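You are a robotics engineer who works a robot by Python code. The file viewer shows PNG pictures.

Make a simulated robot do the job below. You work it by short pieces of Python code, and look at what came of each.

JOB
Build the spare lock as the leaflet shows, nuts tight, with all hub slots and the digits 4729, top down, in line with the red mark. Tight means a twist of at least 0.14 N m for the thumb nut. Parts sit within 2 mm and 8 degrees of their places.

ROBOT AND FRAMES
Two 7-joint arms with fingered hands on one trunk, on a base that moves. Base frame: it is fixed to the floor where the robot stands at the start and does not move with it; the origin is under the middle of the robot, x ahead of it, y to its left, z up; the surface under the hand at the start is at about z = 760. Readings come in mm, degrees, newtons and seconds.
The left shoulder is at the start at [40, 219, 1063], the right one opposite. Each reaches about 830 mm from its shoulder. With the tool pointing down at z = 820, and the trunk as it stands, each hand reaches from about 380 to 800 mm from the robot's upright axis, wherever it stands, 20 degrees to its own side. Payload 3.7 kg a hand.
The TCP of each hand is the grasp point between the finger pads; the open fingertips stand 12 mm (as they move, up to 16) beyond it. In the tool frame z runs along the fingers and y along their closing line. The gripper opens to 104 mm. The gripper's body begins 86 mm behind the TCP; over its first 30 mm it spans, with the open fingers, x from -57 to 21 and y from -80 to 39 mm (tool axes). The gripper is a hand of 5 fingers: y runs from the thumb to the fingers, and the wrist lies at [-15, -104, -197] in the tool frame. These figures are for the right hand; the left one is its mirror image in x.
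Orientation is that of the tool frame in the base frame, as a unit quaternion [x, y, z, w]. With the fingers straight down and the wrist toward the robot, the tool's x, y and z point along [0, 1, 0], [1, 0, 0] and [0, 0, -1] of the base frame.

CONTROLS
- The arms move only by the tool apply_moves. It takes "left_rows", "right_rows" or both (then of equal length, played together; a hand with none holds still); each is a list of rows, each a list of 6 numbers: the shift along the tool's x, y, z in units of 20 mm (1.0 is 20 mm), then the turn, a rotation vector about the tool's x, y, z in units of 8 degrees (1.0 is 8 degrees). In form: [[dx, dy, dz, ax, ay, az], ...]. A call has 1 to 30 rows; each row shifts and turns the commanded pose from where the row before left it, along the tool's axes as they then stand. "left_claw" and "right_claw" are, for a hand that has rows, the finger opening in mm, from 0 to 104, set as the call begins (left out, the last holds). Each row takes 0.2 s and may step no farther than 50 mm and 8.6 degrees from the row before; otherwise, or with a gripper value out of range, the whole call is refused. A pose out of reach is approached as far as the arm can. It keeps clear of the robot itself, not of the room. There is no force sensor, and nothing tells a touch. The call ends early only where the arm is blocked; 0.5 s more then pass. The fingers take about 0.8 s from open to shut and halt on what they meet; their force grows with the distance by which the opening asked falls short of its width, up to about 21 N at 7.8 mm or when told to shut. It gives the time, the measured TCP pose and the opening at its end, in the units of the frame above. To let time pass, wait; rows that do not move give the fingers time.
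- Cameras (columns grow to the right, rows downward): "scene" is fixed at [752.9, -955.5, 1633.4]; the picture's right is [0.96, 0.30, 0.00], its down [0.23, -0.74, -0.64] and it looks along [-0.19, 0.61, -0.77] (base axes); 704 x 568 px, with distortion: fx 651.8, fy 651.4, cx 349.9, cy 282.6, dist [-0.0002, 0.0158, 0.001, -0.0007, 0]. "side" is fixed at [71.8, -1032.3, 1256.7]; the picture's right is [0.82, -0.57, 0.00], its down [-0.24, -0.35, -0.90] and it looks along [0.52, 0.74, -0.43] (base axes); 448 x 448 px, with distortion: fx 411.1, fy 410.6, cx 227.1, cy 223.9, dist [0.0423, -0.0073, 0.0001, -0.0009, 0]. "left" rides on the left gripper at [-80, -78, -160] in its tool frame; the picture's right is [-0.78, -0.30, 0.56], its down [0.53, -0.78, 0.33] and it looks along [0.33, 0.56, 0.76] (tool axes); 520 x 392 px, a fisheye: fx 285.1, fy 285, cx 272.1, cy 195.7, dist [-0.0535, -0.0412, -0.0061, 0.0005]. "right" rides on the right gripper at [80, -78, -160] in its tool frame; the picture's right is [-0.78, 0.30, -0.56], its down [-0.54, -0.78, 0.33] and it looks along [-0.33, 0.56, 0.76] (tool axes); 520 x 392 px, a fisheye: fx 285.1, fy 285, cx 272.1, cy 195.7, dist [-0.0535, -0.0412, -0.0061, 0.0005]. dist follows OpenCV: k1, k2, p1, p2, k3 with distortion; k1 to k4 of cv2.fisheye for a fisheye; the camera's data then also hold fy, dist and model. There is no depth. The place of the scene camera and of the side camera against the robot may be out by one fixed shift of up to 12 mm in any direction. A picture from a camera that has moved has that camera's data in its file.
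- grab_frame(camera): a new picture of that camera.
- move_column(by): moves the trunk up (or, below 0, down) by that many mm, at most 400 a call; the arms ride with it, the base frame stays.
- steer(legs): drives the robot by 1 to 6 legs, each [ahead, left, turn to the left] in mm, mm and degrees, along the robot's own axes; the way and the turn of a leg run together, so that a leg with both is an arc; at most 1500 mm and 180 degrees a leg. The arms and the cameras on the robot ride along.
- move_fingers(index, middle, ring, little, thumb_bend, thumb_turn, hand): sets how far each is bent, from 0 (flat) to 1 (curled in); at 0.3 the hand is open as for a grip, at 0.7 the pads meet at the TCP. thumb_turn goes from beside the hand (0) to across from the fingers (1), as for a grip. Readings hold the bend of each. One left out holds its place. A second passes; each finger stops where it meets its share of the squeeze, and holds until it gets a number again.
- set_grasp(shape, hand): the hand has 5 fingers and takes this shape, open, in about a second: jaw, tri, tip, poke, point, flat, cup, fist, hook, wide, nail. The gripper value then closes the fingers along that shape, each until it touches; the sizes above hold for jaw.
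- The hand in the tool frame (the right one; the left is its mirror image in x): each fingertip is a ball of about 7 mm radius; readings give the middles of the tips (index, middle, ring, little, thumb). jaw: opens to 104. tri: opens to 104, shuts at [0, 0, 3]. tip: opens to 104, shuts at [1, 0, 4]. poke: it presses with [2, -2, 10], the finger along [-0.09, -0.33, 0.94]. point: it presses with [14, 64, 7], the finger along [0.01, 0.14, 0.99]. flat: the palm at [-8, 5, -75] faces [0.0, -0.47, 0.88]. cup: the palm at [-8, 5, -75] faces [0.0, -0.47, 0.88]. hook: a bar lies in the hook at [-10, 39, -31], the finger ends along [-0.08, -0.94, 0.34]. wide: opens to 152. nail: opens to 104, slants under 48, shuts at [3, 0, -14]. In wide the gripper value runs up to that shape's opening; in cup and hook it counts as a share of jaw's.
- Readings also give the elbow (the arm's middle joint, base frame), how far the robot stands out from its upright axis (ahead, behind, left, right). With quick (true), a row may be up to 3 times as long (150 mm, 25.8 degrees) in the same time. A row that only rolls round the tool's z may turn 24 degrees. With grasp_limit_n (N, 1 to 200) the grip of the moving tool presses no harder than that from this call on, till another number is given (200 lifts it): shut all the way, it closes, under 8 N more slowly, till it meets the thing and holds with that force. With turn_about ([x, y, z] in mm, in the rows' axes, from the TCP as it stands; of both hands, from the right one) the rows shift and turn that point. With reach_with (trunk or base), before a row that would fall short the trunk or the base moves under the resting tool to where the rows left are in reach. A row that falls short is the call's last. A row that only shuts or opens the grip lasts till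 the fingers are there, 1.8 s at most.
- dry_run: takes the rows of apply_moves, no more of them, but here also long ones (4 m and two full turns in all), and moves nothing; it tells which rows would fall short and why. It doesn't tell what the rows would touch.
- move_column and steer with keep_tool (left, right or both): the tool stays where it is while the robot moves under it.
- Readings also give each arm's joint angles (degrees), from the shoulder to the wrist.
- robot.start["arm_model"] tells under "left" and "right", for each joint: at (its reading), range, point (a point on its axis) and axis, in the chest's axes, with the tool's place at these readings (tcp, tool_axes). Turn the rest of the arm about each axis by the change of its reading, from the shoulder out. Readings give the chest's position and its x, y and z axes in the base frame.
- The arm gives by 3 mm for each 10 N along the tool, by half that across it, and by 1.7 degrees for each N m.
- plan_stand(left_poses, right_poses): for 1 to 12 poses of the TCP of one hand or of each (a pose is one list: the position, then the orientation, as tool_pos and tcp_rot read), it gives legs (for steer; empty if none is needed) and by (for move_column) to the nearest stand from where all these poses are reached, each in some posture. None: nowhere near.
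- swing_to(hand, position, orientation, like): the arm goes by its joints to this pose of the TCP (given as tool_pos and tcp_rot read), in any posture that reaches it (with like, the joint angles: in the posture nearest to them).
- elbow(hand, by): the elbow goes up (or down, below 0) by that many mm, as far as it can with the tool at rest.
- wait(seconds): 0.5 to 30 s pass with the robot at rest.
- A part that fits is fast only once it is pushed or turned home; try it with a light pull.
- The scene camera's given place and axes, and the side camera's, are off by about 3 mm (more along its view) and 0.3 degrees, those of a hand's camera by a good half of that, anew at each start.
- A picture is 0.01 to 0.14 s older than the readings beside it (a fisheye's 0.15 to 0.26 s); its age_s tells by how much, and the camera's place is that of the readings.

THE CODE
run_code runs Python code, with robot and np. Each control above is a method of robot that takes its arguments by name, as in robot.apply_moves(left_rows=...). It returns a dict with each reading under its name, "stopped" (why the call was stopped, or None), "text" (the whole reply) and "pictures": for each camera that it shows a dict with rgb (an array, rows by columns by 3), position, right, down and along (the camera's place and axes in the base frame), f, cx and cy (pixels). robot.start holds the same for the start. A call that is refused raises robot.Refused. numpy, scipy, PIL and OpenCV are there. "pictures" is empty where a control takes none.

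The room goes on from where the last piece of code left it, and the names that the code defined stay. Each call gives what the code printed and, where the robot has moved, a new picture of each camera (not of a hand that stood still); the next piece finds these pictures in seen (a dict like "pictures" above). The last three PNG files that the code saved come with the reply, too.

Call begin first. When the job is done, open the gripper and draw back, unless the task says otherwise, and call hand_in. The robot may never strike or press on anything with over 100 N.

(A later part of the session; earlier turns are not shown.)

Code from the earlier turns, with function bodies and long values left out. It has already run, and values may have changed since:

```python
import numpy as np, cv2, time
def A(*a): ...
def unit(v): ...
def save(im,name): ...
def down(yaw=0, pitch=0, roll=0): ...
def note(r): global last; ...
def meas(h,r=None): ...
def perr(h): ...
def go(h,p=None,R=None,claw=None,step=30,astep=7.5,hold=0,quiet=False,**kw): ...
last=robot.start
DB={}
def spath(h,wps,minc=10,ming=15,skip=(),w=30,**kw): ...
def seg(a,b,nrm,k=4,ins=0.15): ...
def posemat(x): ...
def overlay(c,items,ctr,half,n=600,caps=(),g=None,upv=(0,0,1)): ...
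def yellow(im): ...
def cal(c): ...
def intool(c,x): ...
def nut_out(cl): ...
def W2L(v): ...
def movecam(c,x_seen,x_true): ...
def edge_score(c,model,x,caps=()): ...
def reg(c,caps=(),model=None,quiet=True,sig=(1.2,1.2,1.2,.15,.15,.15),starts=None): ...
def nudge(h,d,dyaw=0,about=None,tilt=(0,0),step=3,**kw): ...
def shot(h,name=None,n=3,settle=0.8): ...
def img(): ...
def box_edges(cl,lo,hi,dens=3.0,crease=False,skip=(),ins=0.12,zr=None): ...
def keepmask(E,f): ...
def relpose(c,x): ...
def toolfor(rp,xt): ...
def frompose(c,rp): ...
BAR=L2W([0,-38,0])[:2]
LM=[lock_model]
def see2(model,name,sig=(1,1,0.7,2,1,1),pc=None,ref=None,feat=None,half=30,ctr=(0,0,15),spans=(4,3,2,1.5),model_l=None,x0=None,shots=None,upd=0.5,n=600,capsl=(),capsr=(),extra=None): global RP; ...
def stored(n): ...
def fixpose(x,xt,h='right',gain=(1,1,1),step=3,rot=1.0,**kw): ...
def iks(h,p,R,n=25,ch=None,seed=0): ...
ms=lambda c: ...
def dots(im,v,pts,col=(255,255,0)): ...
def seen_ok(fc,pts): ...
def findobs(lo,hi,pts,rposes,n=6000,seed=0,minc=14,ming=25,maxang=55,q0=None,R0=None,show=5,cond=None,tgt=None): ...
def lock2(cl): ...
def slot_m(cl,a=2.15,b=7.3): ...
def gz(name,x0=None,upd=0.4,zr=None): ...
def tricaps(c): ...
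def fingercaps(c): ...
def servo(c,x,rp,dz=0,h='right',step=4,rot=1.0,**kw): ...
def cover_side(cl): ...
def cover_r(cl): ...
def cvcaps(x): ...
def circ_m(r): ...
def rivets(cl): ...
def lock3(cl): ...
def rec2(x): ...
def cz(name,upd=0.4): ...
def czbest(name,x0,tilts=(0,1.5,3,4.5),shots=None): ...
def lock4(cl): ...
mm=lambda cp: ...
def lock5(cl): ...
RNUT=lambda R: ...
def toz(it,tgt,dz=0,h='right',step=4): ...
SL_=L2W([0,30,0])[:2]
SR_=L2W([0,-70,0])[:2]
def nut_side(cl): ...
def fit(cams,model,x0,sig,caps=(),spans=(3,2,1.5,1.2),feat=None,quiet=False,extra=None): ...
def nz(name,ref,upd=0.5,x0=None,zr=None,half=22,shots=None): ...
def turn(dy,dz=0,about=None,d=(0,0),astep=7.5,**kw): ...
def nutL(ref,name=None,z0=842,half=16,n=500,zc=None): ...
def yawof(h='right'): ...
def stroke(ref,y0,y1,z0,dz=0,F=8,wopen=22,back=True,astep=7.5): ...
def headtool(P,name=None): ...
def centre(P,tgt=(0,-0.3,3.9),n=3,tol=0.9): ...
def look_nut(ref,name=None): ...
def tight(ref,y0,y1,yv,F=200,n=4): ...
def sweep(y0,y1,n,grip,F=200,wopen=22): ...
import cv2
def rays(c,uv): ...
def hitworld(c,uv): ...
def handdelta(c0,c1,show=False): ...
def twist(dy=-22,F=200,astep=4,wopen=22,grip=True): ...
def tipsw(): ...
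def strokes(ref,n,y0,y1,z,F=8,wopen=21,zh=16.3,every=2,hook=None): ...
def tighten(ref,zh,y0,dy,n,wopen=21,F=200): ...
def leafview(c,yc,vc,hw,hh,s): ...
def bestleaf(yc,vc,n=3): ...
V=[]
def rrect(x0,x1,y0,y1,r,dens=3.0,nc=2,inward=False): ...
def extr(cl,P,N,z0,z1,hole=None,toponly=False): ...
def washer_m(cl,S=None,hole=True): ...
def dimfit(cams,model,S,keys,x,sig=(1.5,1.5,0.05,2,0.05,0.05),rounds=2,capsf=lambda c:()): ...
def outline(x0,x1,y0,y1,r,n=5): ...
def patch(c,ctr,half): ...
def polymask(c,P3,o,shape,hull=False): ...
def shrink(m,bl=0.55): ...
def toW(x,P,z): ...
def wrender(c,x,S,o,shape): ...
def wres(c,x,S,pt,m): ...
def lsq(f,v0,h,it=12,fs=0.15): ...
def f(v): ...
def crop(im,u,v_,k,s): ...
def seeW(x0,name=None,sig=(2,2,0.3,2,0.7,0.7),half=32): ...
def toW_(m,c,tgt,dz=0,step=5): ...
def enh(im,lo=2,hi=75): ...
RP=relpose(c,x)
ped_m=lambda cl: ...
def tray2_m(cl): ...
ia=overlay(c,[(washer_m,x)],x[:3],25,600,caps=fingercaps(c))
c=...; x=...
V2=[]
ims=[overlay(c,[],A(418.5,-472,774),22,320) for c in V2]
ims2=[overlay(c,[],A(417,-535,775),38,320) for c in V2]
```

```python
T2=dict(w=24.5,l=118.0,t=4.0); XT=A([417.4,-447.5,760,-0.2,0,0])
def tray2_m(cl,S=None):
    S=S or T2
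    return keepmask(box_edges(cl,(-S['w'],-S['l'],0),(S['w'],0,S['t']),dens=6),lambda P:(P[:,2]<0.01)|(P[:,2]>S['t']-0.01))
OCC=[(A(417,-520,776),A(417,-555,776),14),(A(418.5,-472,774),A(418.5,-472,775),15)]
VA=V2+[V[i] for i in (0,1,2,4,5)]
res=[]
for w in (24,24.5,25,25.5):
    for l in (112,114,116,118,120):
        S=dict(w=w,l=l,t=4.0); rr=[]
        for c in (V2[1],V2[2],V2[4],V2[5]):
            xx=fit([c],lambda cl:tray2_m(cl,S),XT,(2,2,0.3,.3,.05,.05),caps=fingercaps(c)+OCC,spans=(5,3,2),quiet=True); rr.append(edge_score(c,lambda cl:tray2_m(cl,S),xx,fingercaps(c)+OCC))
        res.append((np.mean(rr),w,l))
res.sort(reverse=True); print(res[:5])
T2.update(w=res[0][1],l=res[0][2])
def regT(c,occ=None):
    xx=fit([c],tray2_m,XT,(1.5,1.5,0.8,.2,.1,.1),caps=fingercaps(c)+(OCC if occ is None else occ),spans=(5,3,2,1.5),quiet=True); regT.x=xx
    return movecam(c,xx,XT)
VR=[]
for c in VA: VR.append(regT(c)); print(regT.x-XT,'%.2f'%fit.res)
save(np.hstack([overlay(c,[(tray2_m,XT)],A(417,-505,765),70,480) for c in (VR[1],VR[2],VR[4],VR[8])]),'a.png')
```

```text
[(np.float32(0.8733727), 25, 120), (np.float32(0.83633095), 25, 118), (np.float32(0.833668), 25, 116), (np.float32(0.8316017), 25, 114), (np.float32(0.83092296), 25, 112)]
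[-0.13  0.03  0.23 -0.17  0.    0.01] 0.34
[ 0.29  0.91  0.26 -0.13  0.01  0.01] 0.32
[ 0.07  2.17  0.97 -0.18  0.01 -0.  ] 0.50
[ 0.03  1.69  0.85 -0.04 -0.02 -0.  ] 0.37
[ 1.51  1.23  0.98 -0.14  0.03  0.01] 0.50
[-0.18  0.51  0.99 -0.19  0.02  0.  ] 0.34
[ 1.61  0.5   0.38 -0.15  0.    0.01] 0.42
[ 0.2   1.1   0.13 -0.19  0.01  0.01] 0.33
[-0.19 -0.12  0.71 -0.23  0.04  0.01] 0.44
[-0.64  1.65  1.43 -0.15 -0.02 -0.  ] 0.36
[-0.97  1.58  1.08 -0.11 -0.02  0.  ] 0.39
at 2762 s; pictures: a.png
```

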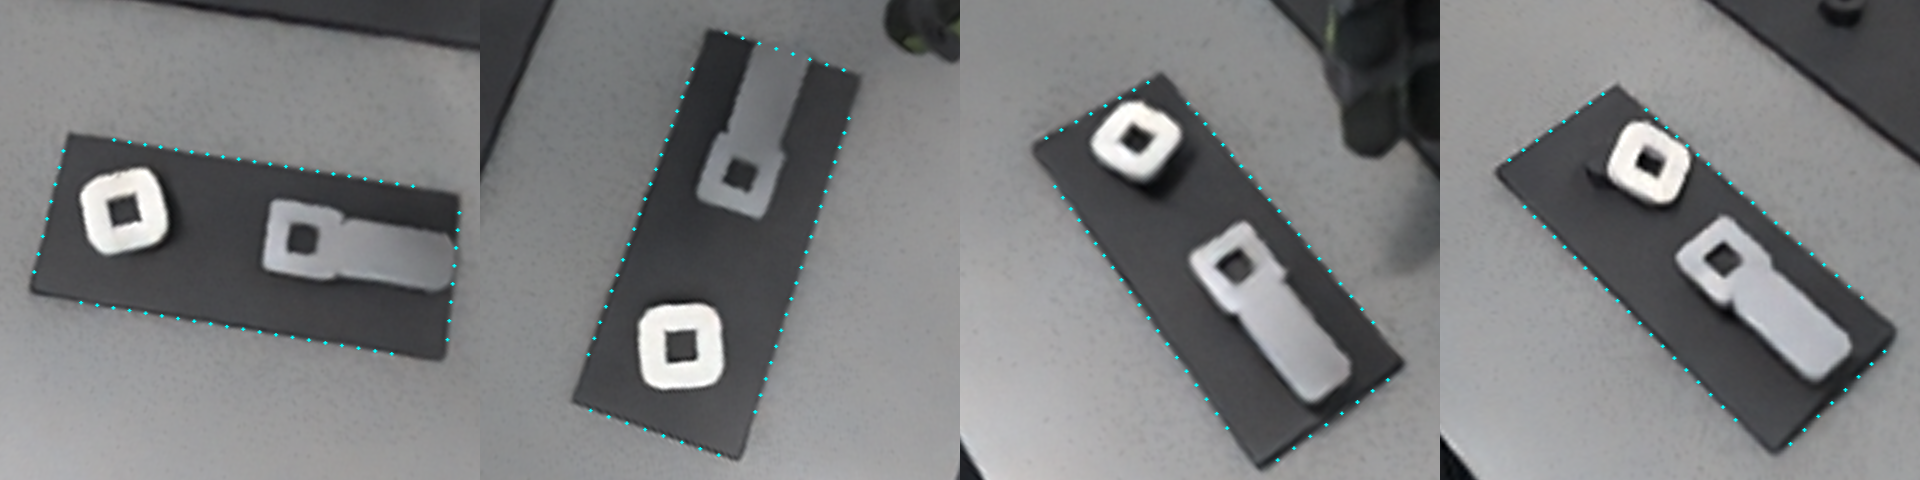

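```python
XT=XT+A(0.1,1.0,0,-0.14,0,0); VR=[regT(c) for c in VA]
def blobmask(pt,fr=0.8,dil=5):
    g=pt[0].mean(2); w=np.uint8(g>fr*np.percentile(g,97)); n,l=cv2.connectedComponents(w); k=np.argmax(np.bincount(l[l>0]))
    hull=cv2.convexHull(cv2.findNonZero(np.uint8(l==k))); m=np.zeros_like(w); cv2.fillPoly(m,[hull],1); return cv2.dilate(m,np.ones((dil,dil),np.uint8))>0
VW=VR[:6]; x0=A([418.5,-472,772.7,22,0,0]); PT=[patch(c,x0[:3],18) for c in VW]; MK=[blobmask(p) for p in PT]
def f(v):
    S=dict(zip('arht',v[4:8])); R=[]
    for i,c in enumerate(VW):
        R.append(wres(c,A([v[0]+v[8+2*i],v[1]+v[9+2*i],v[2],v[3],0,0]),S,PT[i],MK[i]))
    return np.r_[np.concatenate(R),1.0*v[8:]]
v=lsq(f,np.r_[x0[:4],11,6,4.25,3.3,np.zeros(12)],np.r_[0.15,0.15,0.2,1,0.15,0.3,0.15,0.2,np.full(12,0.15)]); print(v,lsq.rms)
WS=dict(zip('arht',v[4:8])); xw=A([*v[:4],0,0])
CS=dict(a=10.5,r=3.0,h=4.25,t=3.0,b=8.5,l=42.0,rt=4.0)
def cam_m(cl,S=None,hole=True):
    S=S or CS
    P,N=rrect(-S['a'],S['a'],-S['a'],S['a'],S['r'],nc=1); m=~((P[:,0]>S['a']-1.5)&(np.abs(P[:,1])<S['b']+1.5)); E=[extr(cl,P[m],N[m],0,S['t'])]
    P,N=rrect(0,S['l'],-S['b'],S['b'],S['rt'],nc=1); m=P[:,0]>S['a']+3; E.append(extr(cl,P[m],N[m],0,S['t']))
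    if hole:
        P,N=rrect(-S['h'],S['h'],-S['h'],S['h'],0,dens=2,inward=True); E.append(extr(cl,P,N,0,S['t'],hole=A(0,0,S['h'])))
    return E
xc=fit(VR,cam_m,A([417,-521,773,-90,0,0]),(3,3,3,3,0.5,0.5),spans=(5,4,3,2))
r1=np.hstack([overlay(c,[(washer_m,xw)],xw[:3],18,320) for c in VW])
r2=np.hstack([overlay(c,[(cam_m,xc)],xc[:3]+A(0,-15,0),32,480) for c in (VR[1],VR[2],VR[4],VR[8])])
save(np.vstack([r1,r2]),'a.png')
```

```text
[ 417.35 -470.92  775.74   22.31   11.07    6.13    4.16    1.41    0.01   -0.04    0.01   -0.14   -0.06   -0.35   -0.07    0.12    0.07    0.44    0.02    0.21] 0.08159203567823486
fit [ 416.87 -521.63  774.26  -90.92    0.44    0.61] sd [0.05 0.05 0.13 0.17 0.39 0.45] res 0.88 n [47, 47, 45, 46, 49, 45, 43, 47, 53, 41, 45]
at 2762 s; pictures: a.png
```

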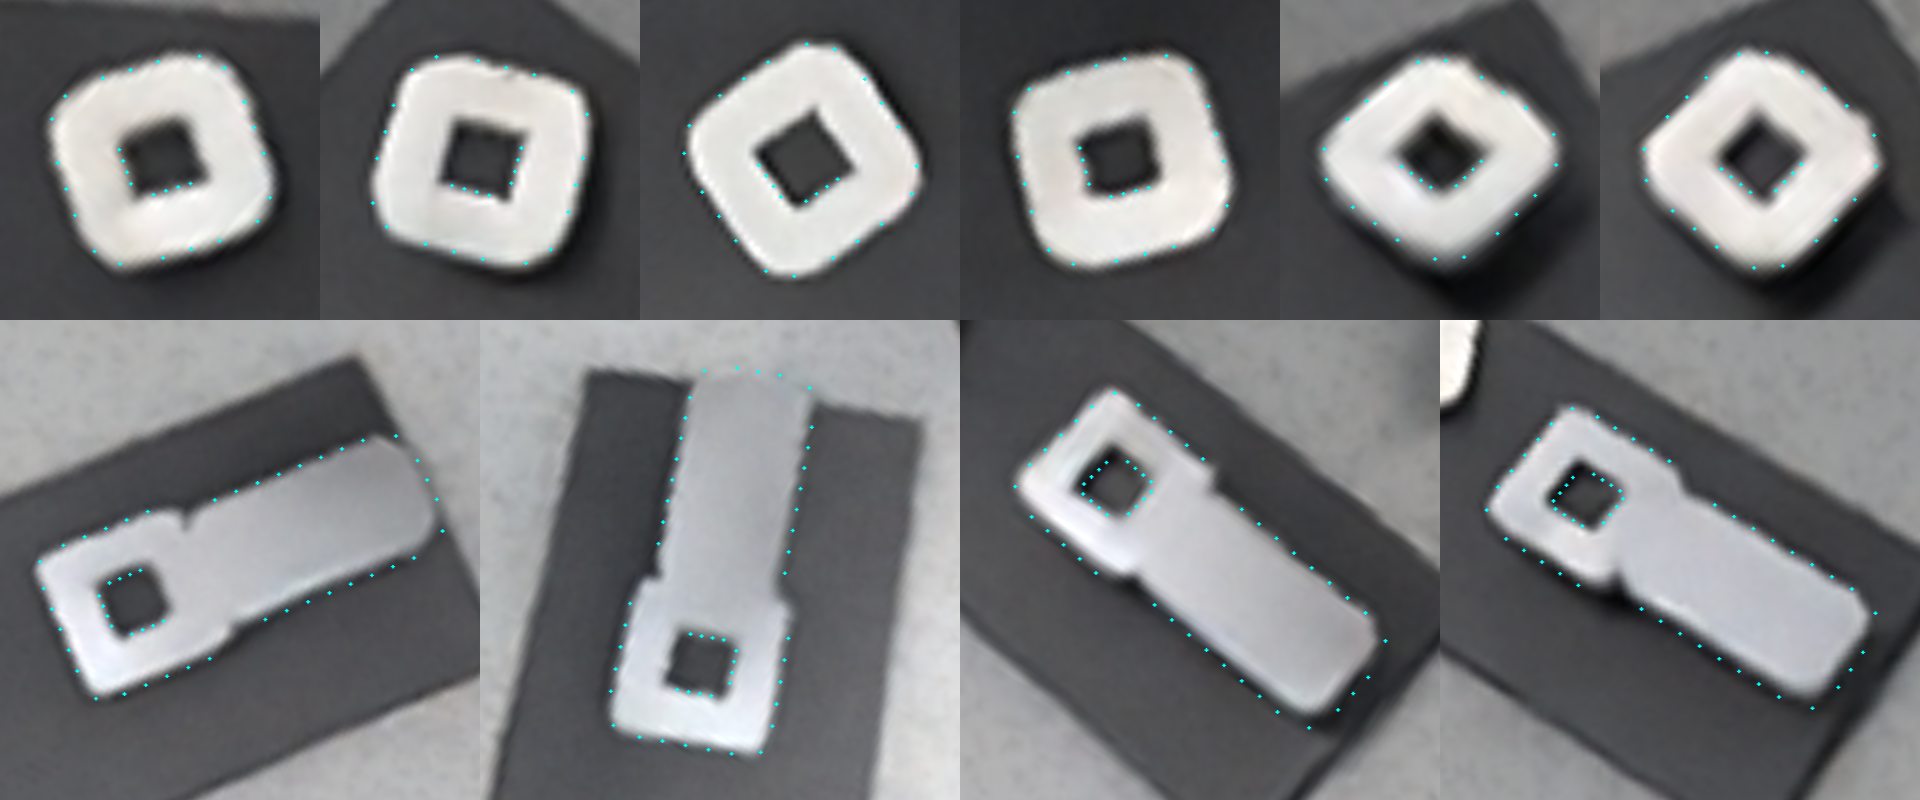

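```python
WS=dict(a=11.05,r=6.1,h=4.2,t=2.4); xw=A([417.35,-470.9,774.7,22.3,0,0])
def seeT(model,x0,mid,name=None,sig=(1.5,1.5,0.1,2,0.3,0.3),half=28,occ=None,ctr=(0,0,0),regit=True,spans=(3,2,1.5)):
    c=cal(shot('right',name))
    if regit: c=regT(c,occ)
    fc=fingercaps(c); x=fit([c],model,x0,sig,caps=fc,spans=spans,quiet=True)
    p,R=posemat(x); m=c['tool'][1].T@(p+R@A(mid)-c['tool'][0]); it=intool(c,x)
    print('reg',(regT.x-XT)[:3] if regit else '','x',x,'res %.2f'%fit.res,'mid in tool',m,it[1],'meas',meas('right')[0],'w',last['right_width'])
    seeT.im=overlay(c,[(model,x)]+([(tray2_m,XT,(255,255,0))] if regit else []),p+R@A(ctr),half,600,caps=fc); save(seeT.im,'a.png')
    return x,m,c
WM=A(0.4,0.3,3.0); MID=(0,0,0.7)
spath('right',[((425,-480,830),down(22.3)),((417.5,-471,803),None)],w=31,quiet=True,skip=('tray2',))
x,m,c=seeT(washer_m,xw,MID)
toW_(m,c,WM,13); x,m,c=seeT(washer_m,xw,MID); print('rest',c['tool'][1]@(m-WM)); ia=seeT.im
toW_(m,c,WM,0.3,4); x,m,c=seeT(washer_m,xw,MID,'w12'); print('rest',c['tool'][1]@(m-WM),last['right_fingertips'])
save(np.hstack([ia,seeT.im]),'a.png')
```

```text
reg [0.1  0.34 0.74] x [ 417.27 -470.93  774.71   22.11   -0.01   -0.04] res 0.46 mid in tool [ 0.38  2.01 29.37] [-0.71 -0.31  0.42] meas [ 415.5 -471.5  805.1] w 32.1
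reg [-0.06  0.13  0.76] x [ 417.31 -471.1   774.7    21.89    0.01    0.02] res 0.49 mid in tool [ 1.17  0.16 15.97] [-0.95 -0.31  0.39] meas [ 417.7 -472.4  791.4] w 32.1
rest [ -0.46   0.54 -12.98]
reg [ 0.48 -1.09  0.74] x [ 417.42 -470.85  774.7    21.68   -0.05   -0.05] res 0.71 mid in tool [1.08 0.8  2.98] [-1.16 -0.26  0.28] meas [ 417.4 -473.8  779.1] w 32.1
rest [0.19 0.82 0.02] [[8.6, 21.7, 4.5], [-9.6, 23.1, 3.6], [-25.4, -7.5, -54.9], [-37.0, -7.4, -61.9], [0.4, -23.0, 2.6]]
at 2769 s; pictures: scene, right, side, a.png
```

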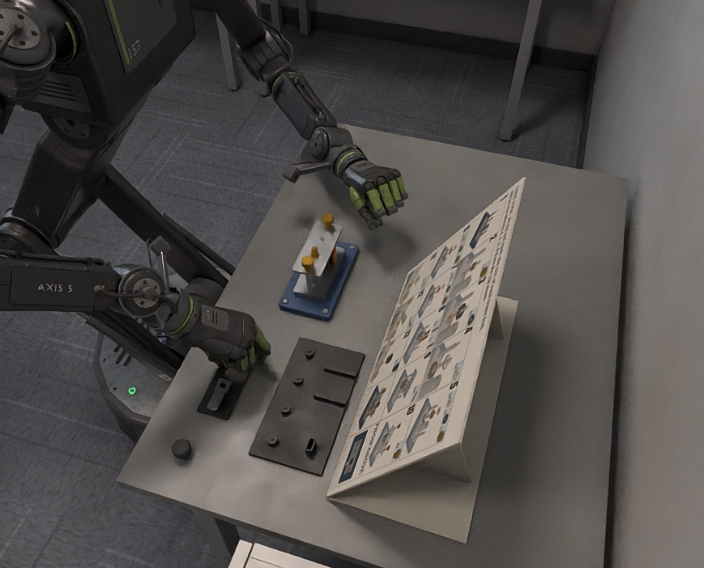

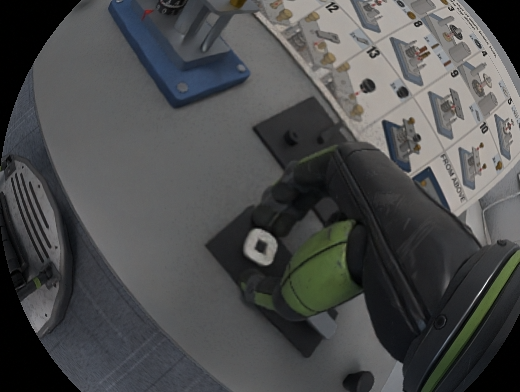

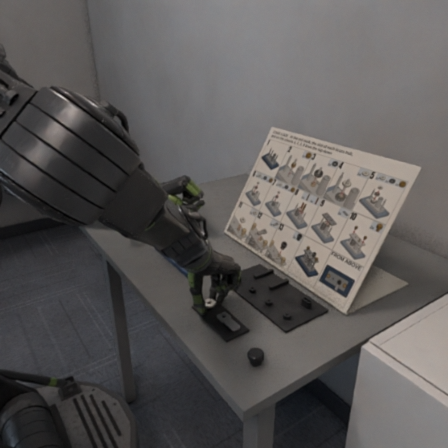

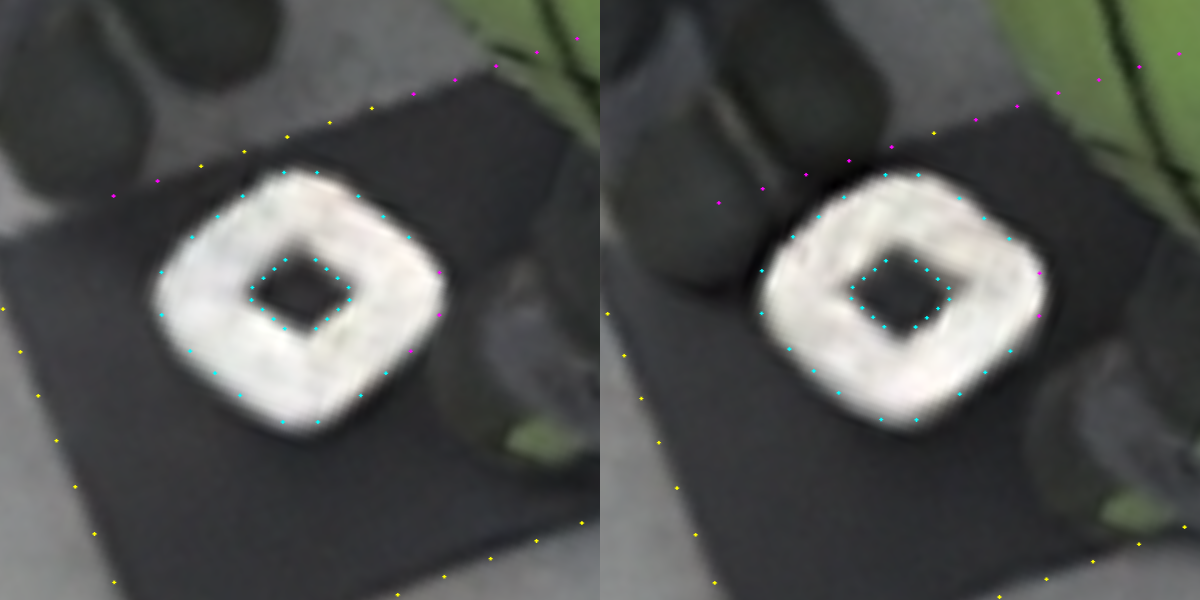

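```python
go('right',claw=0,hold=4,quiet=True,grasp_limit_n=6)
x,m,c=seeT(washer_m,x,MID,'w13',sig=(1.5,1.5,0.5,3,2,2)); RP=relpose(c,x); ia=seeT.im; print(last['right_fingertips'])
nudge('right',(0,0,10),step=4)
c=cal(shot('right')); x,m,c=seeT(washer_m,frompose(c,RP),MID,sig=(1.5,1.5,0.5,3,3,3),regit=False); ib=seeT.im
note(robot.wait(seconds=3)); x,m,c=seeT(washer_m,x,MID,'w14',sig=(1.5,1.5,0.5,3,3,3),regit=False)
save(np.hstack([ia,ib,seeT.im]),'a.png')
```

```text
reg [ 0.49 -1.11  0.85] x [ 415.74 -471.15  774.63   21.66   -1.12   -0.29] res 0.61 mid in tool [ 1.49 -0.85  2.94] [-1.19 -0.07 -0.8 ] meas [ 417.4 -473.9  779.1] w 14.1
[[7.9, 15.3, 4.4], [-8.5, 13.7, 3.5], [-25.3, -4.5, -64.1], [-36.9, -5.8, -70.0], [-0.4, -16.6, 3.1]]
reg  x [ 415.29 -470.55  784.96   19.19   -1.37   -0.68] res 0.58 mid in tool [ 2.2  -1.19  2.76] [-3.53 -0.35 -1.1 ] meas [ 416.5 -472.2  788.4] w 14.0
reg  x [ 415.44 -470.83  784.93   19.63   -1.95    1.08] res 0.49 mid in tool [ 1.86 -1.08  2.84] [-3.06  1.5  -0.96] meas [ 416.5 -472.2  788.4] w 13.8
at 2778 s; pictures: scene, right, side, a.png
```

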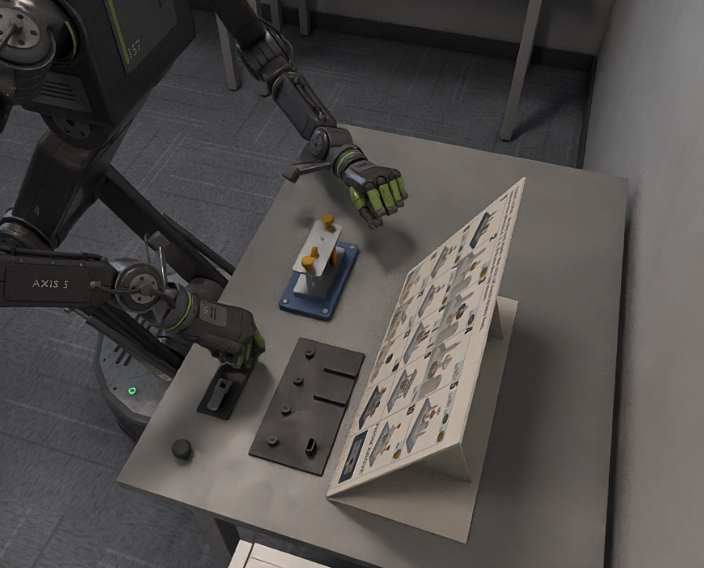

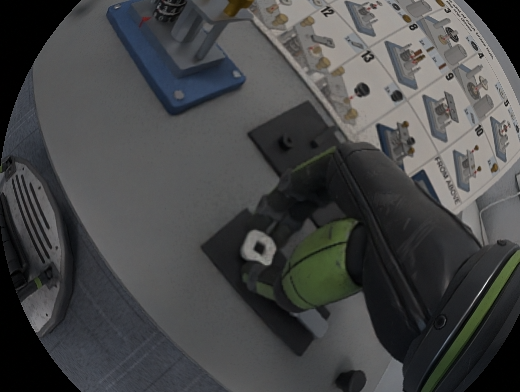

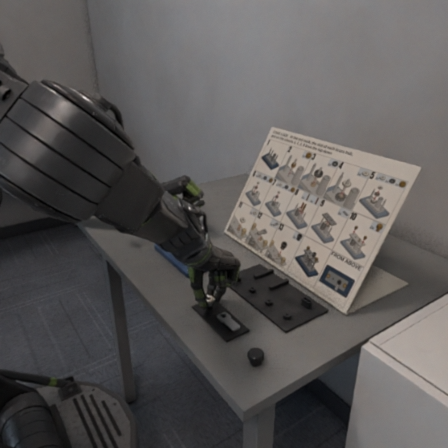

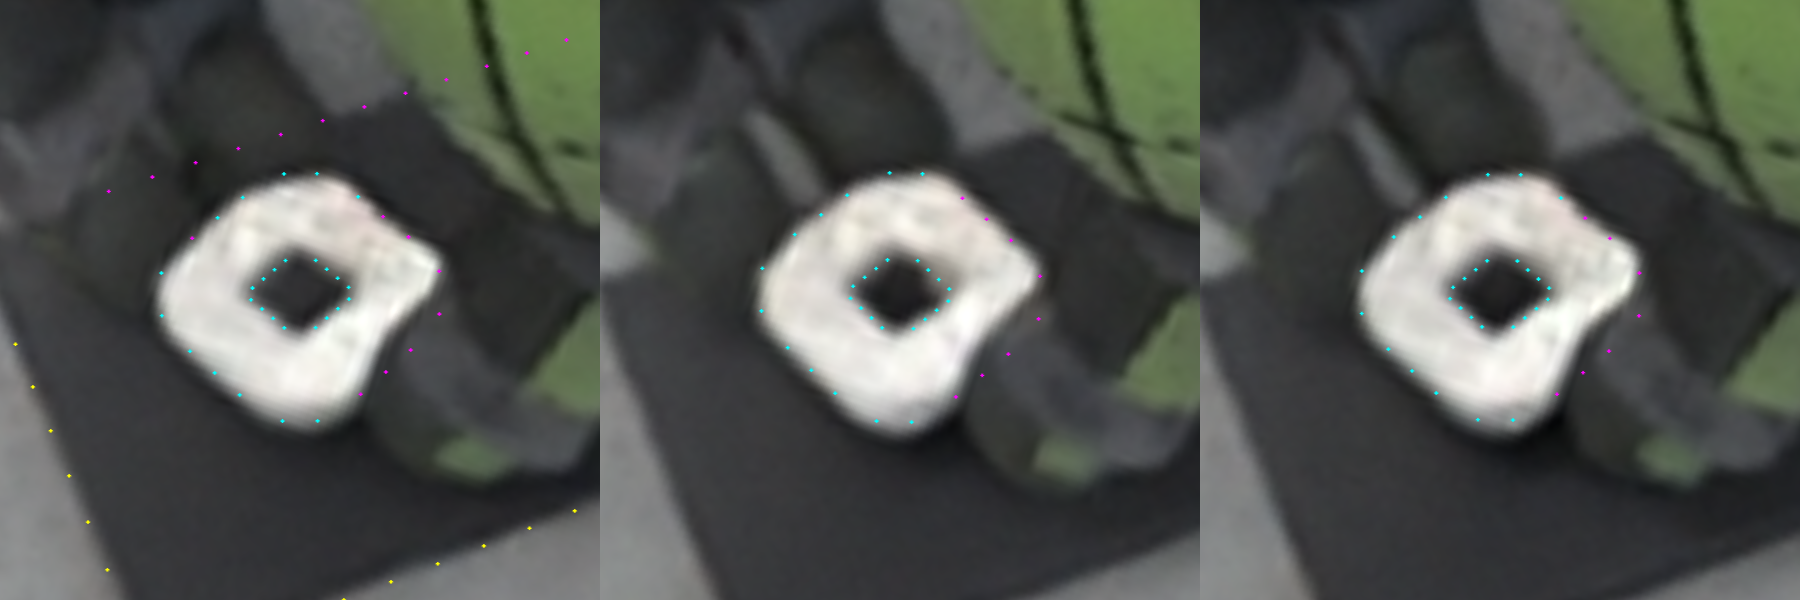

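```python
RP=relpose(c,x)
NL=W2L(A([*SL_,839.25])); NR=W2L(A([*SR_,839.35])); print(NL,NR)
def lock6(cl):
    E=lock5(cl)
    for n in (NL,NR):
        n=np.ravel(n)
        def free(P,n=n):
            d=cl-P; d=d/np.linalg.norm(d,axis=1)[:,None]; ok=np.ones(len(P),bool)
            for z,r in ((3,6.5),(8,6.5),(14,10.5),(19,10.5)):
                v=n+A(0,0,z)-P; t=np.maximum((v*d).sum(1),0); ok&=np.linalg.norm(v-t[:,None]*d,axis=1)>r
            return ok
        E=keepmask(E,free)
    for n in (NL,NR):
        n=np.ravel(n); m=nut_side if cl[2]<110 else nut_out
        E+=[(P+n,T,N) for P,T,N in m(cl-n) if len(P)]
    return E
LM[0]=lock6
def side_edges(cl,O,z0,z1,k=2):
    d=O-cl[:2]; az=np.arctan2(-d[:,1],-d[:,0]); a0=np.arctan2(cl[1],cl[0]); az=(az-a0+np.pi)%(2*np.pi)-np.pi; out=[]
    for i in (az.argmin(),az.argmax()):
        v=unit(A(d[i,0],d[i,1],0)); n=np.cross(v,[0,0,1.]); n=n*np.sign(n[:2]@(O[i]-O.mean(0)))
        out.append(seg([*O[i],z0],[*O[i],z1],n,k,0.3))
    return out
def washer_s(cl):
    if abs(cl[2])>40: return washer_m(cl)
    P,N=rrect(-11.05,11.05,-11.05,11.05,6.1); f=((cl[:2]-P)*N).sum(1)>0; g=np.abs((N*unit(cl[:2])).sum(1))>0.35
    E=side_edges(cl,outline(-11.05,11.05,-11.05,11.05,6.1,9),-0.9,2.4)
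    for z,s in ((2.4,1),(-0.9,-1)):
        m=g&(f if (cl[2]-z)*s<0 else ~f); E.append((np.c_[P[m],np.full(m.sum(),z)],np.c_[-N[m,1],N[m,0],np.zeros(m.sum())],np.tile([0,0,float(s)],(m.sum(),1))))
    return E
WCAP=[([-4,0,1],[4,0,1],11)]
xt=A([*BAR[:2],880,0,0,0]); pt,Rt=toolfor(RP,xt)
spath('right',[((425,-460,850),down(18)),((470,-340,905),Rt),(pt,None)],w=14,skip=('tray2','lock'))
x=see2(washer_m,'w15',pc=WCAP,ref=BAR[:2],model_l=washer_s,half=28,ctr=(0,0,-5),sig=(1,1,1,1.5,1.5,1.5),upd=0.5)
```

```text
[ 0.   30.   53.85] [ -0.   -70.    53.95]
clear 29 table, gap 81; every row is in reach
right at [ 482.3 -289.3  883.6] err [-2.13 -2.45  0.06] [-0.68  0.16  0.24] w 15.8 t 2780.6
regR [-0.35 -0.76  0.03] regL [-0.44  0.37 -1.53] meas [ 482.6 -289.4  883.5] cmd [ 484.43 -286.85  883.54] w 15.8
  part [ -2.15  -0.9  880.51] az 2.0 tilt [ 2.54 -0.33] res 0.49 | tool [ 1.65 -1.8   3.02] [-1.42  0.78  2.33]
at 2782 s; pictures: scene, right, side, a.png
```

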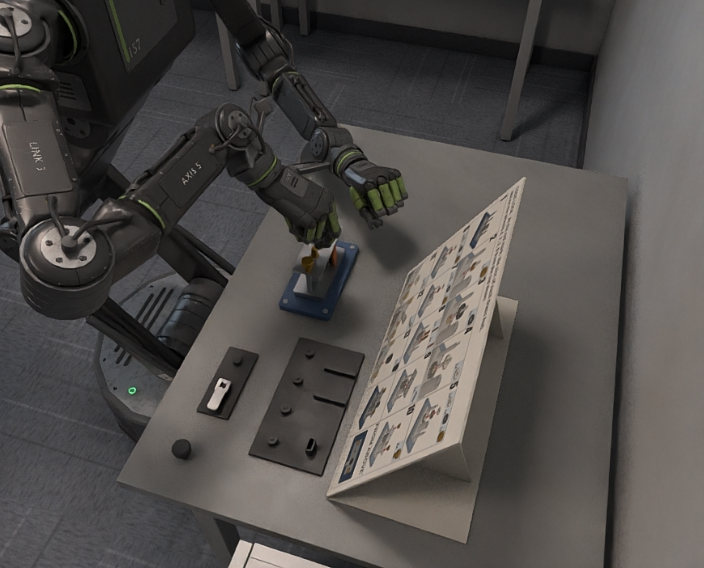

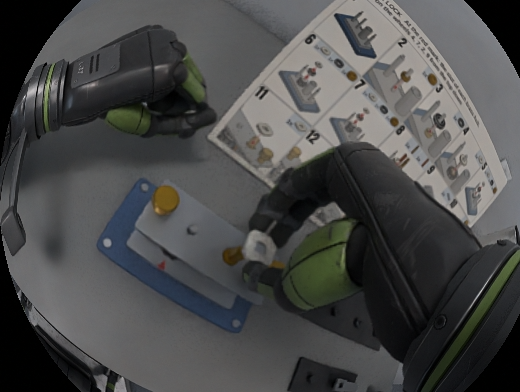

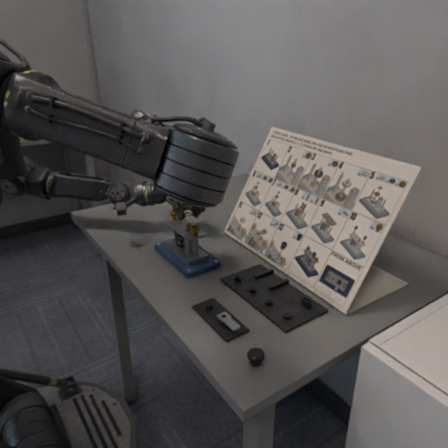

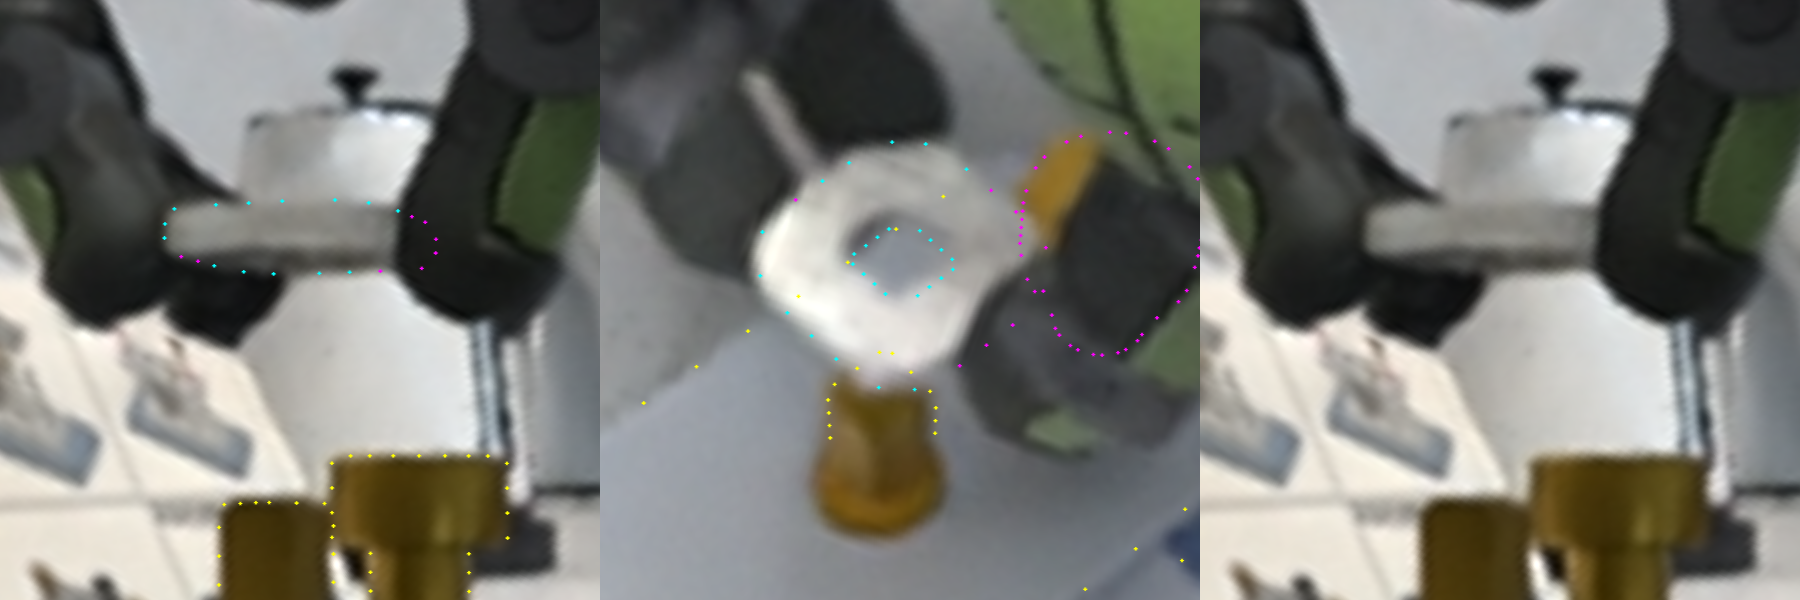

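```python
sq_m=lambda cl:box_edges(cl,(-3.9,-3.9,1),(3.9,3.9,17.3),dens=2,skip=[(2,-1)],zr=(8,18))
cs=[reg(stored(k) if 0 else cal(DB[k]) if False else DB[k],model=LM[0]) for k in ()]
for ks in (('n1or','n1ol'),('n1pr','n1pl'),('n1fr','n1fl'),('n1gr','n1gl')):
    cc=[reg(cal(DB[k]),caps=fingercaps(cal(DB[ks[0]])),model=lock5) for k in ks]
    xs=fit(cc,sq_m,A([*BAR[:2],839.4,0,0,0]),(0.5,0.5,0.3,5,0.1,0.1),feat=yellow,spans=(2.5,1.5,1.2))
def washer_s(cl):
    if abs(cl[2])>40: return washer_m(cl)
    P,N=rrect(-11.05,11.05,-11.05,11.05,6.1); f=((cl[:2]-P)*N).sum(1)>0; g=np.abs((N*unit(cl[:2])).sum(1))>0.35
    E=side_edges(cl,outline(-11.05,11.05,-11.05,11.05,6.1,9),-1.5,2.4)
    for z,s in ((2.4,1),(-1.5,-1)):
        m=g&(f if (cl[2]-z)*s<0 else ~f); E.append((np.c_[P[m],np.full(m.sum(),z)],np.c_[-N[m,1],N[m,0],np.zeros(m.sum())],np.tile([0,0,float(s)],(m.sum(),1))))
    return E
def wz(name,upd=0.4,**kw): return see2(washer_m,name,pc=WCAP,ref=BAR[:2],model_l=washer_s,half=22,ctr=(0,0,-3),sig=(1,1,1,1.5,1.5,1.5),upd=upd,spans=(3,2,1.5),**kw)
fixpose(x,[*BAR[:2],868,0,0,0],rot=0.5,step=5); x=wz('w16')
fixpose(x,[*BAR[:2],861.5,0,0,0],rot=0.5,step=4); x=wz('w17')
```

```text
fit [ 483.78 -284.77  839.21    1.12   -0.      0.01] sd [0.11 0.2  0.23 2.05 0.1  0.1 ] res 0.59 n [11, 9]
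fit [ 483.05 -285.21  839.13    1.24    0.     -0.  ] sd [0.16 0.15 0.24 2.65 0.1  0.1 ] res 0.53 n [14, 10]
fit [ 483.09 -285.33  839.27   -0.73    0.     -0.  ] sd [0.16 0.16 0.13 2.25 0.1  0.1 ] res 0.55 n [12, 13]
fit [ 483.05 -285.3   839.28   -1.66    0.     -0.  ] sd [0.16 0.14 0.13 2.01 0.1  0.1 ] res 0.46 n [12, 12]
regR [-0.36 -0.23  1.13] regL [-0.44  0.39 -1.51] meas [ 484.5 -286.6  872.1] cmd [ 486.57 -285.94  871.04] w 15.8
  part [ -0.15   0.5  868.02] az 1.1 tilt [ 0.77 -0.86] res 0.47 | tool [ 1.69 -1.87  2.75] [-1.4   0.05  1.45]
regR [-1.19 -0.94 -0.18] regL [-0.39  0.32 -1.53] meas [ 483.4 -288.4  863.3] cmd [ 486.73 -286.45  864.5 ] w 14.7
  part [  0.27  -1.51 860.47] az 359.4 tilt [ 0.38 -0.07] res 0.61 | tool [ 1.77 -1.36  3.07] [-2.5   0.35  1.63]
at 2786 s; pictures: scene, right, side, a.png
```

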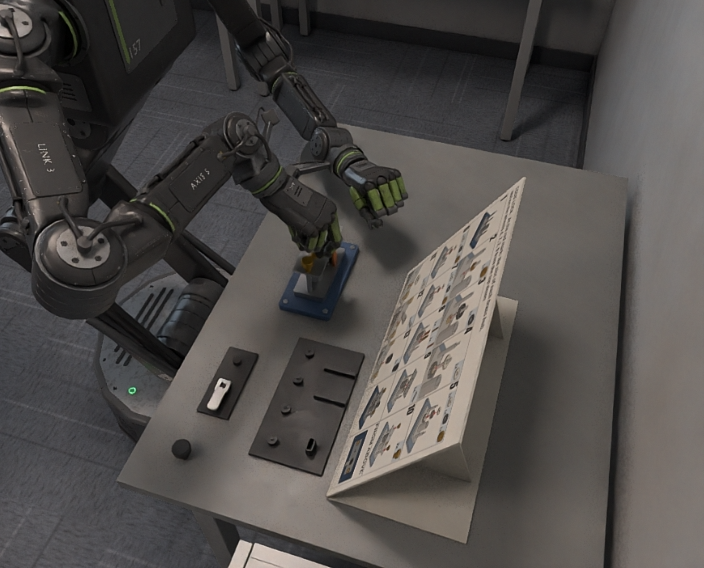

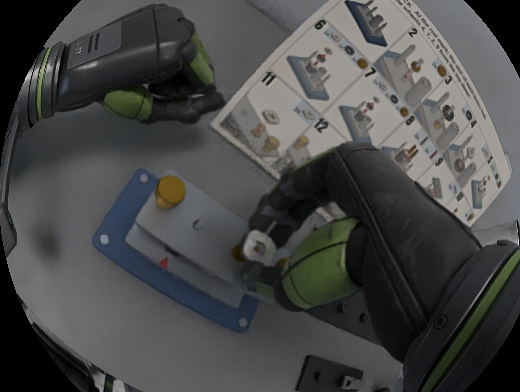

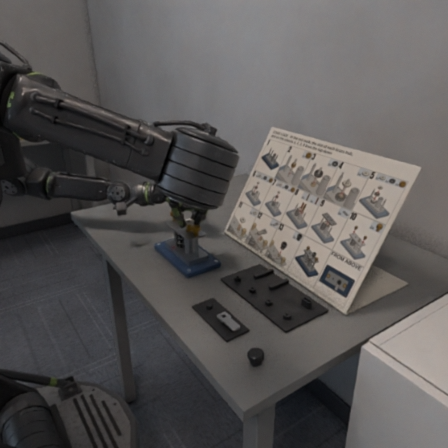

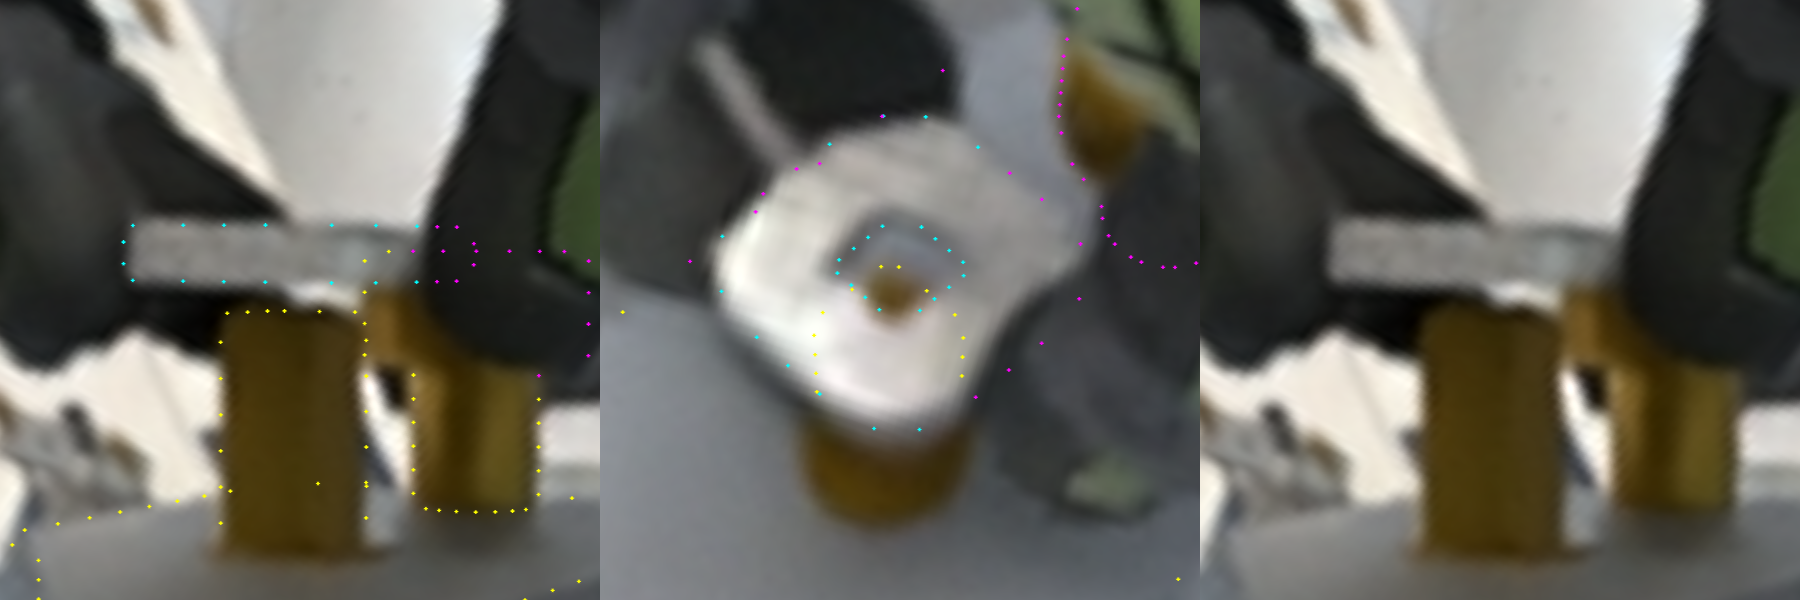

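```python
SP=A(483.25,-285.1)
def wz(name,upd=0.3,**kw): return see2(washer_m,name,pc=WCAP,ref=SP,model_l=washer_s,half=22,ctr=(0,0,-3),sig=(1,1,1,1.5,1.5,1.5),upd=upd,spans=(3,2,1.5),**kw)
for i in range(5):
    d=np.r_[SP-x[:2],860.5-x[2]]
    if np.abs(d[:2]).max()<0.4 and i>0: break
    nudge('right',d*A(0.75,0.75,0.5)); x=wz('w18')
```

```text
regR [-0.22 -0.25 -0.11] regL [-0.45  0.34 -1.52] meas [ 484.2 -287.1  863. ] cmd [ 486.48 -285.39  864.52] w 14.7
  part [  0.37  -0.13 860.49] az 0.4 tilt [0.25 0.57] res 0.53 | tool [ 1.61 -1.44  3.02] [-1.56  1.09  1.55]
at 2788 s; pictures: scene, side, a.png
```

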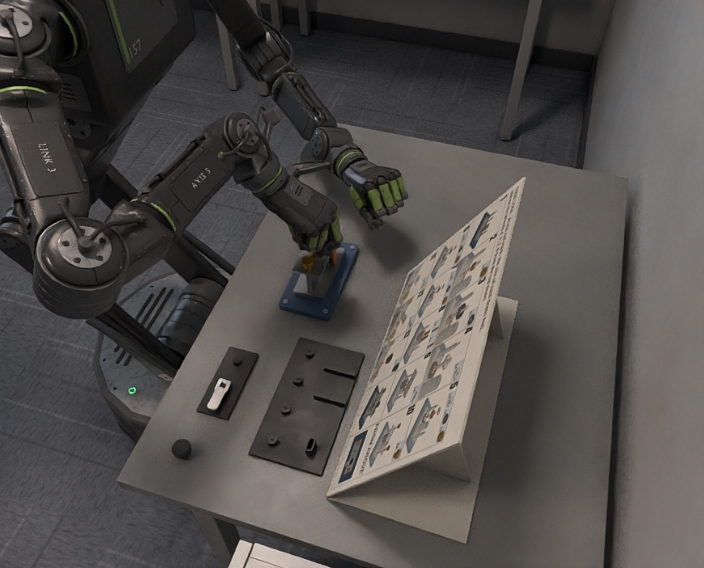

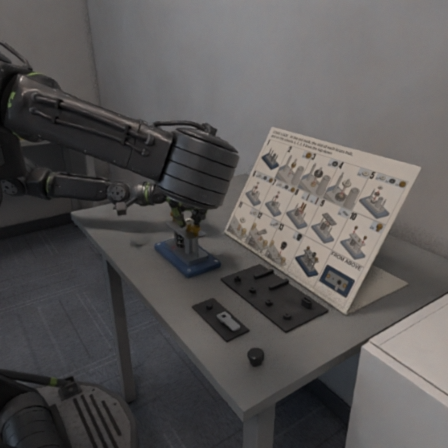

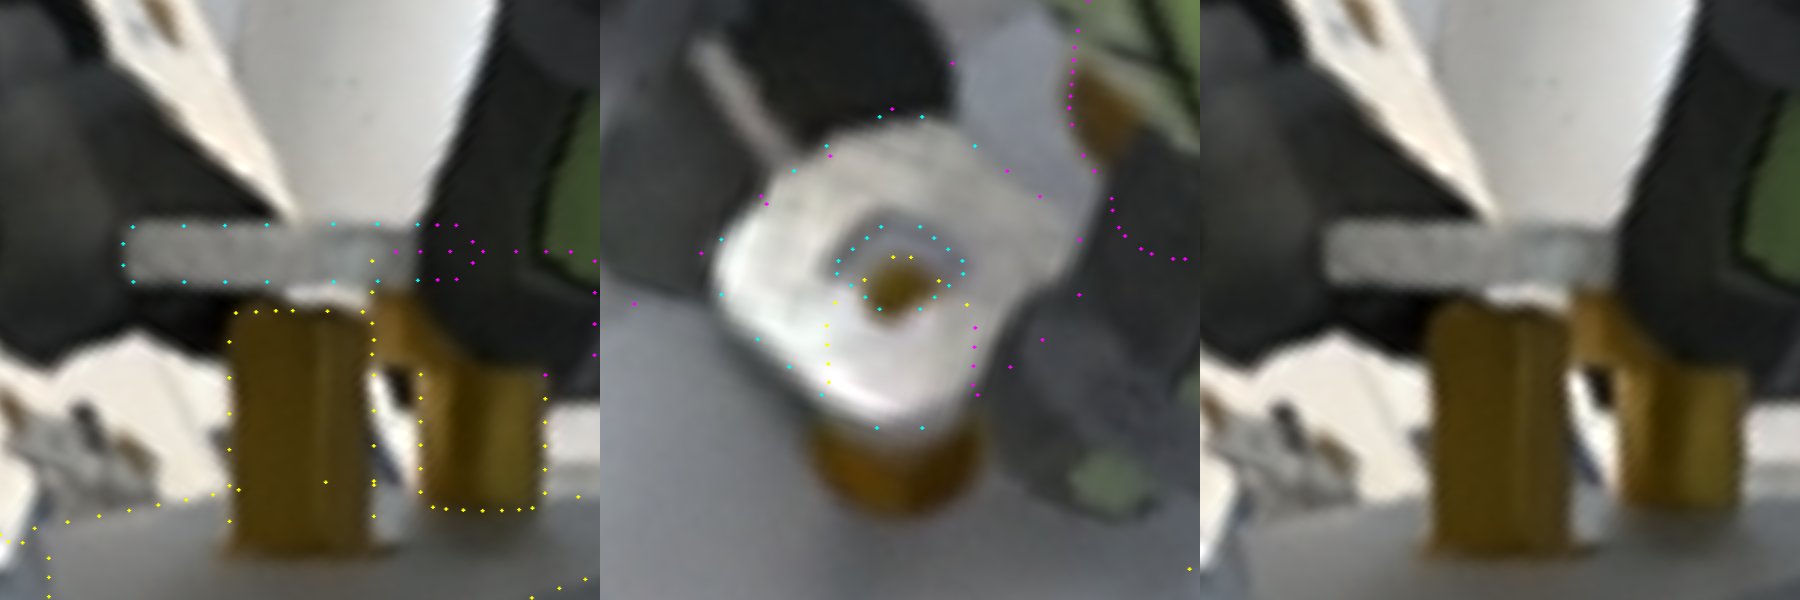

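```python
nudge('right',(-0.15,0,-3.5),step=1.2); x=wz('w19',upd=0)
```

```text
regR [-1.08 -0.17  0.23] regL [-0.46  0.36 -1.5 ] meas [ 483.7 -287.1  860.6] cmd [ 486.33 -285.39  861.02] w 16.5
  part [  0.57  -0.22 858.2 ] az 0.5 tilt [-1.7  -0.69] res 0.58 | tool [ 1.54 -1.07  2.51] [-1.54 -0.22 -0.5 ]
at 2790 s; pictures: scene, side, a.png
```

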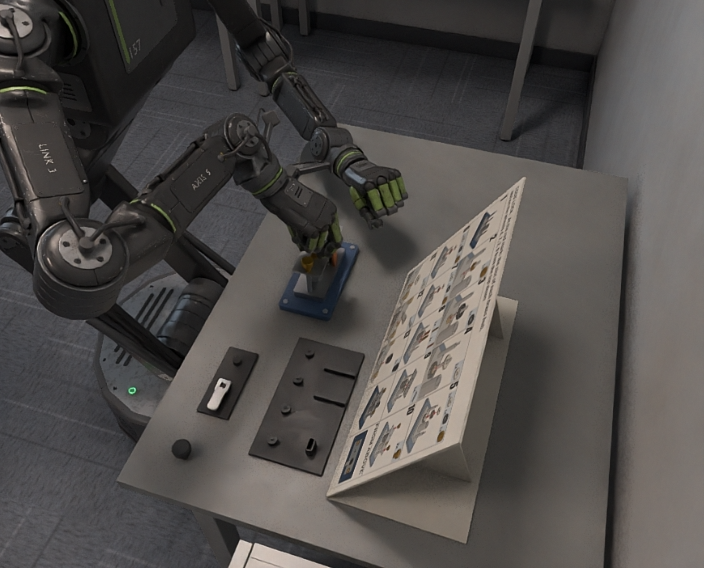

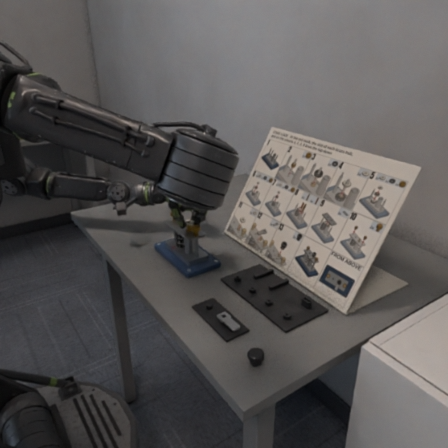

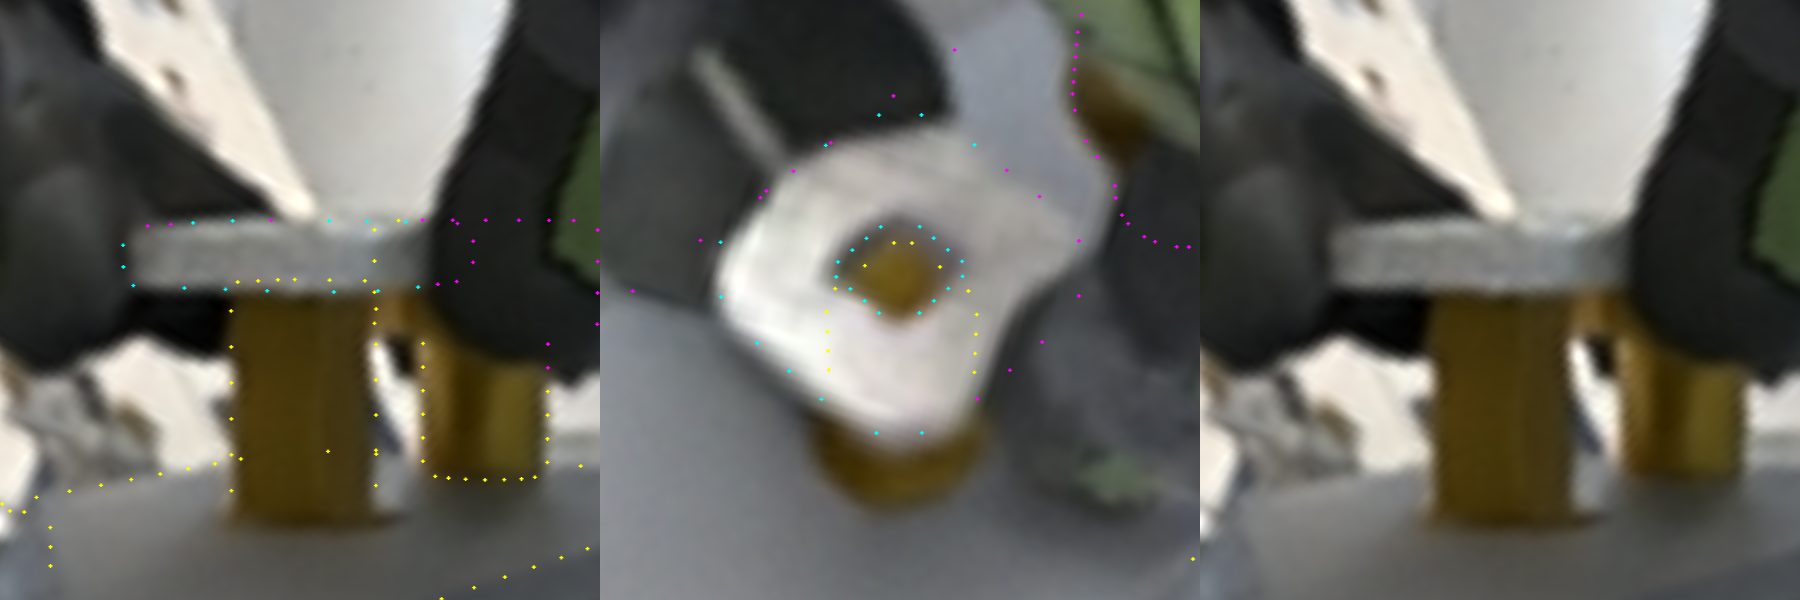

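```python
nudge('right',(0,0,-1.5),step=0.8); x=wz('w20',upd=0)
```

```text
regR [-0.88  0.78 -0.33] regL [-0.37  0.31 -1.56] meas [ 484.7 -286.5  858.2] cmd [ 486.33 -285.39  859.52] w 15.6
  part [  0.81  -0.24 856.11] az 0.5 tilt [-2.53 -1.46] res 0.56 | tool [ 1.71 -1.15  2.65] [-1.39 -0.85 -1.3 ]
at 2792 s; pictures: scene, side, a.png
```

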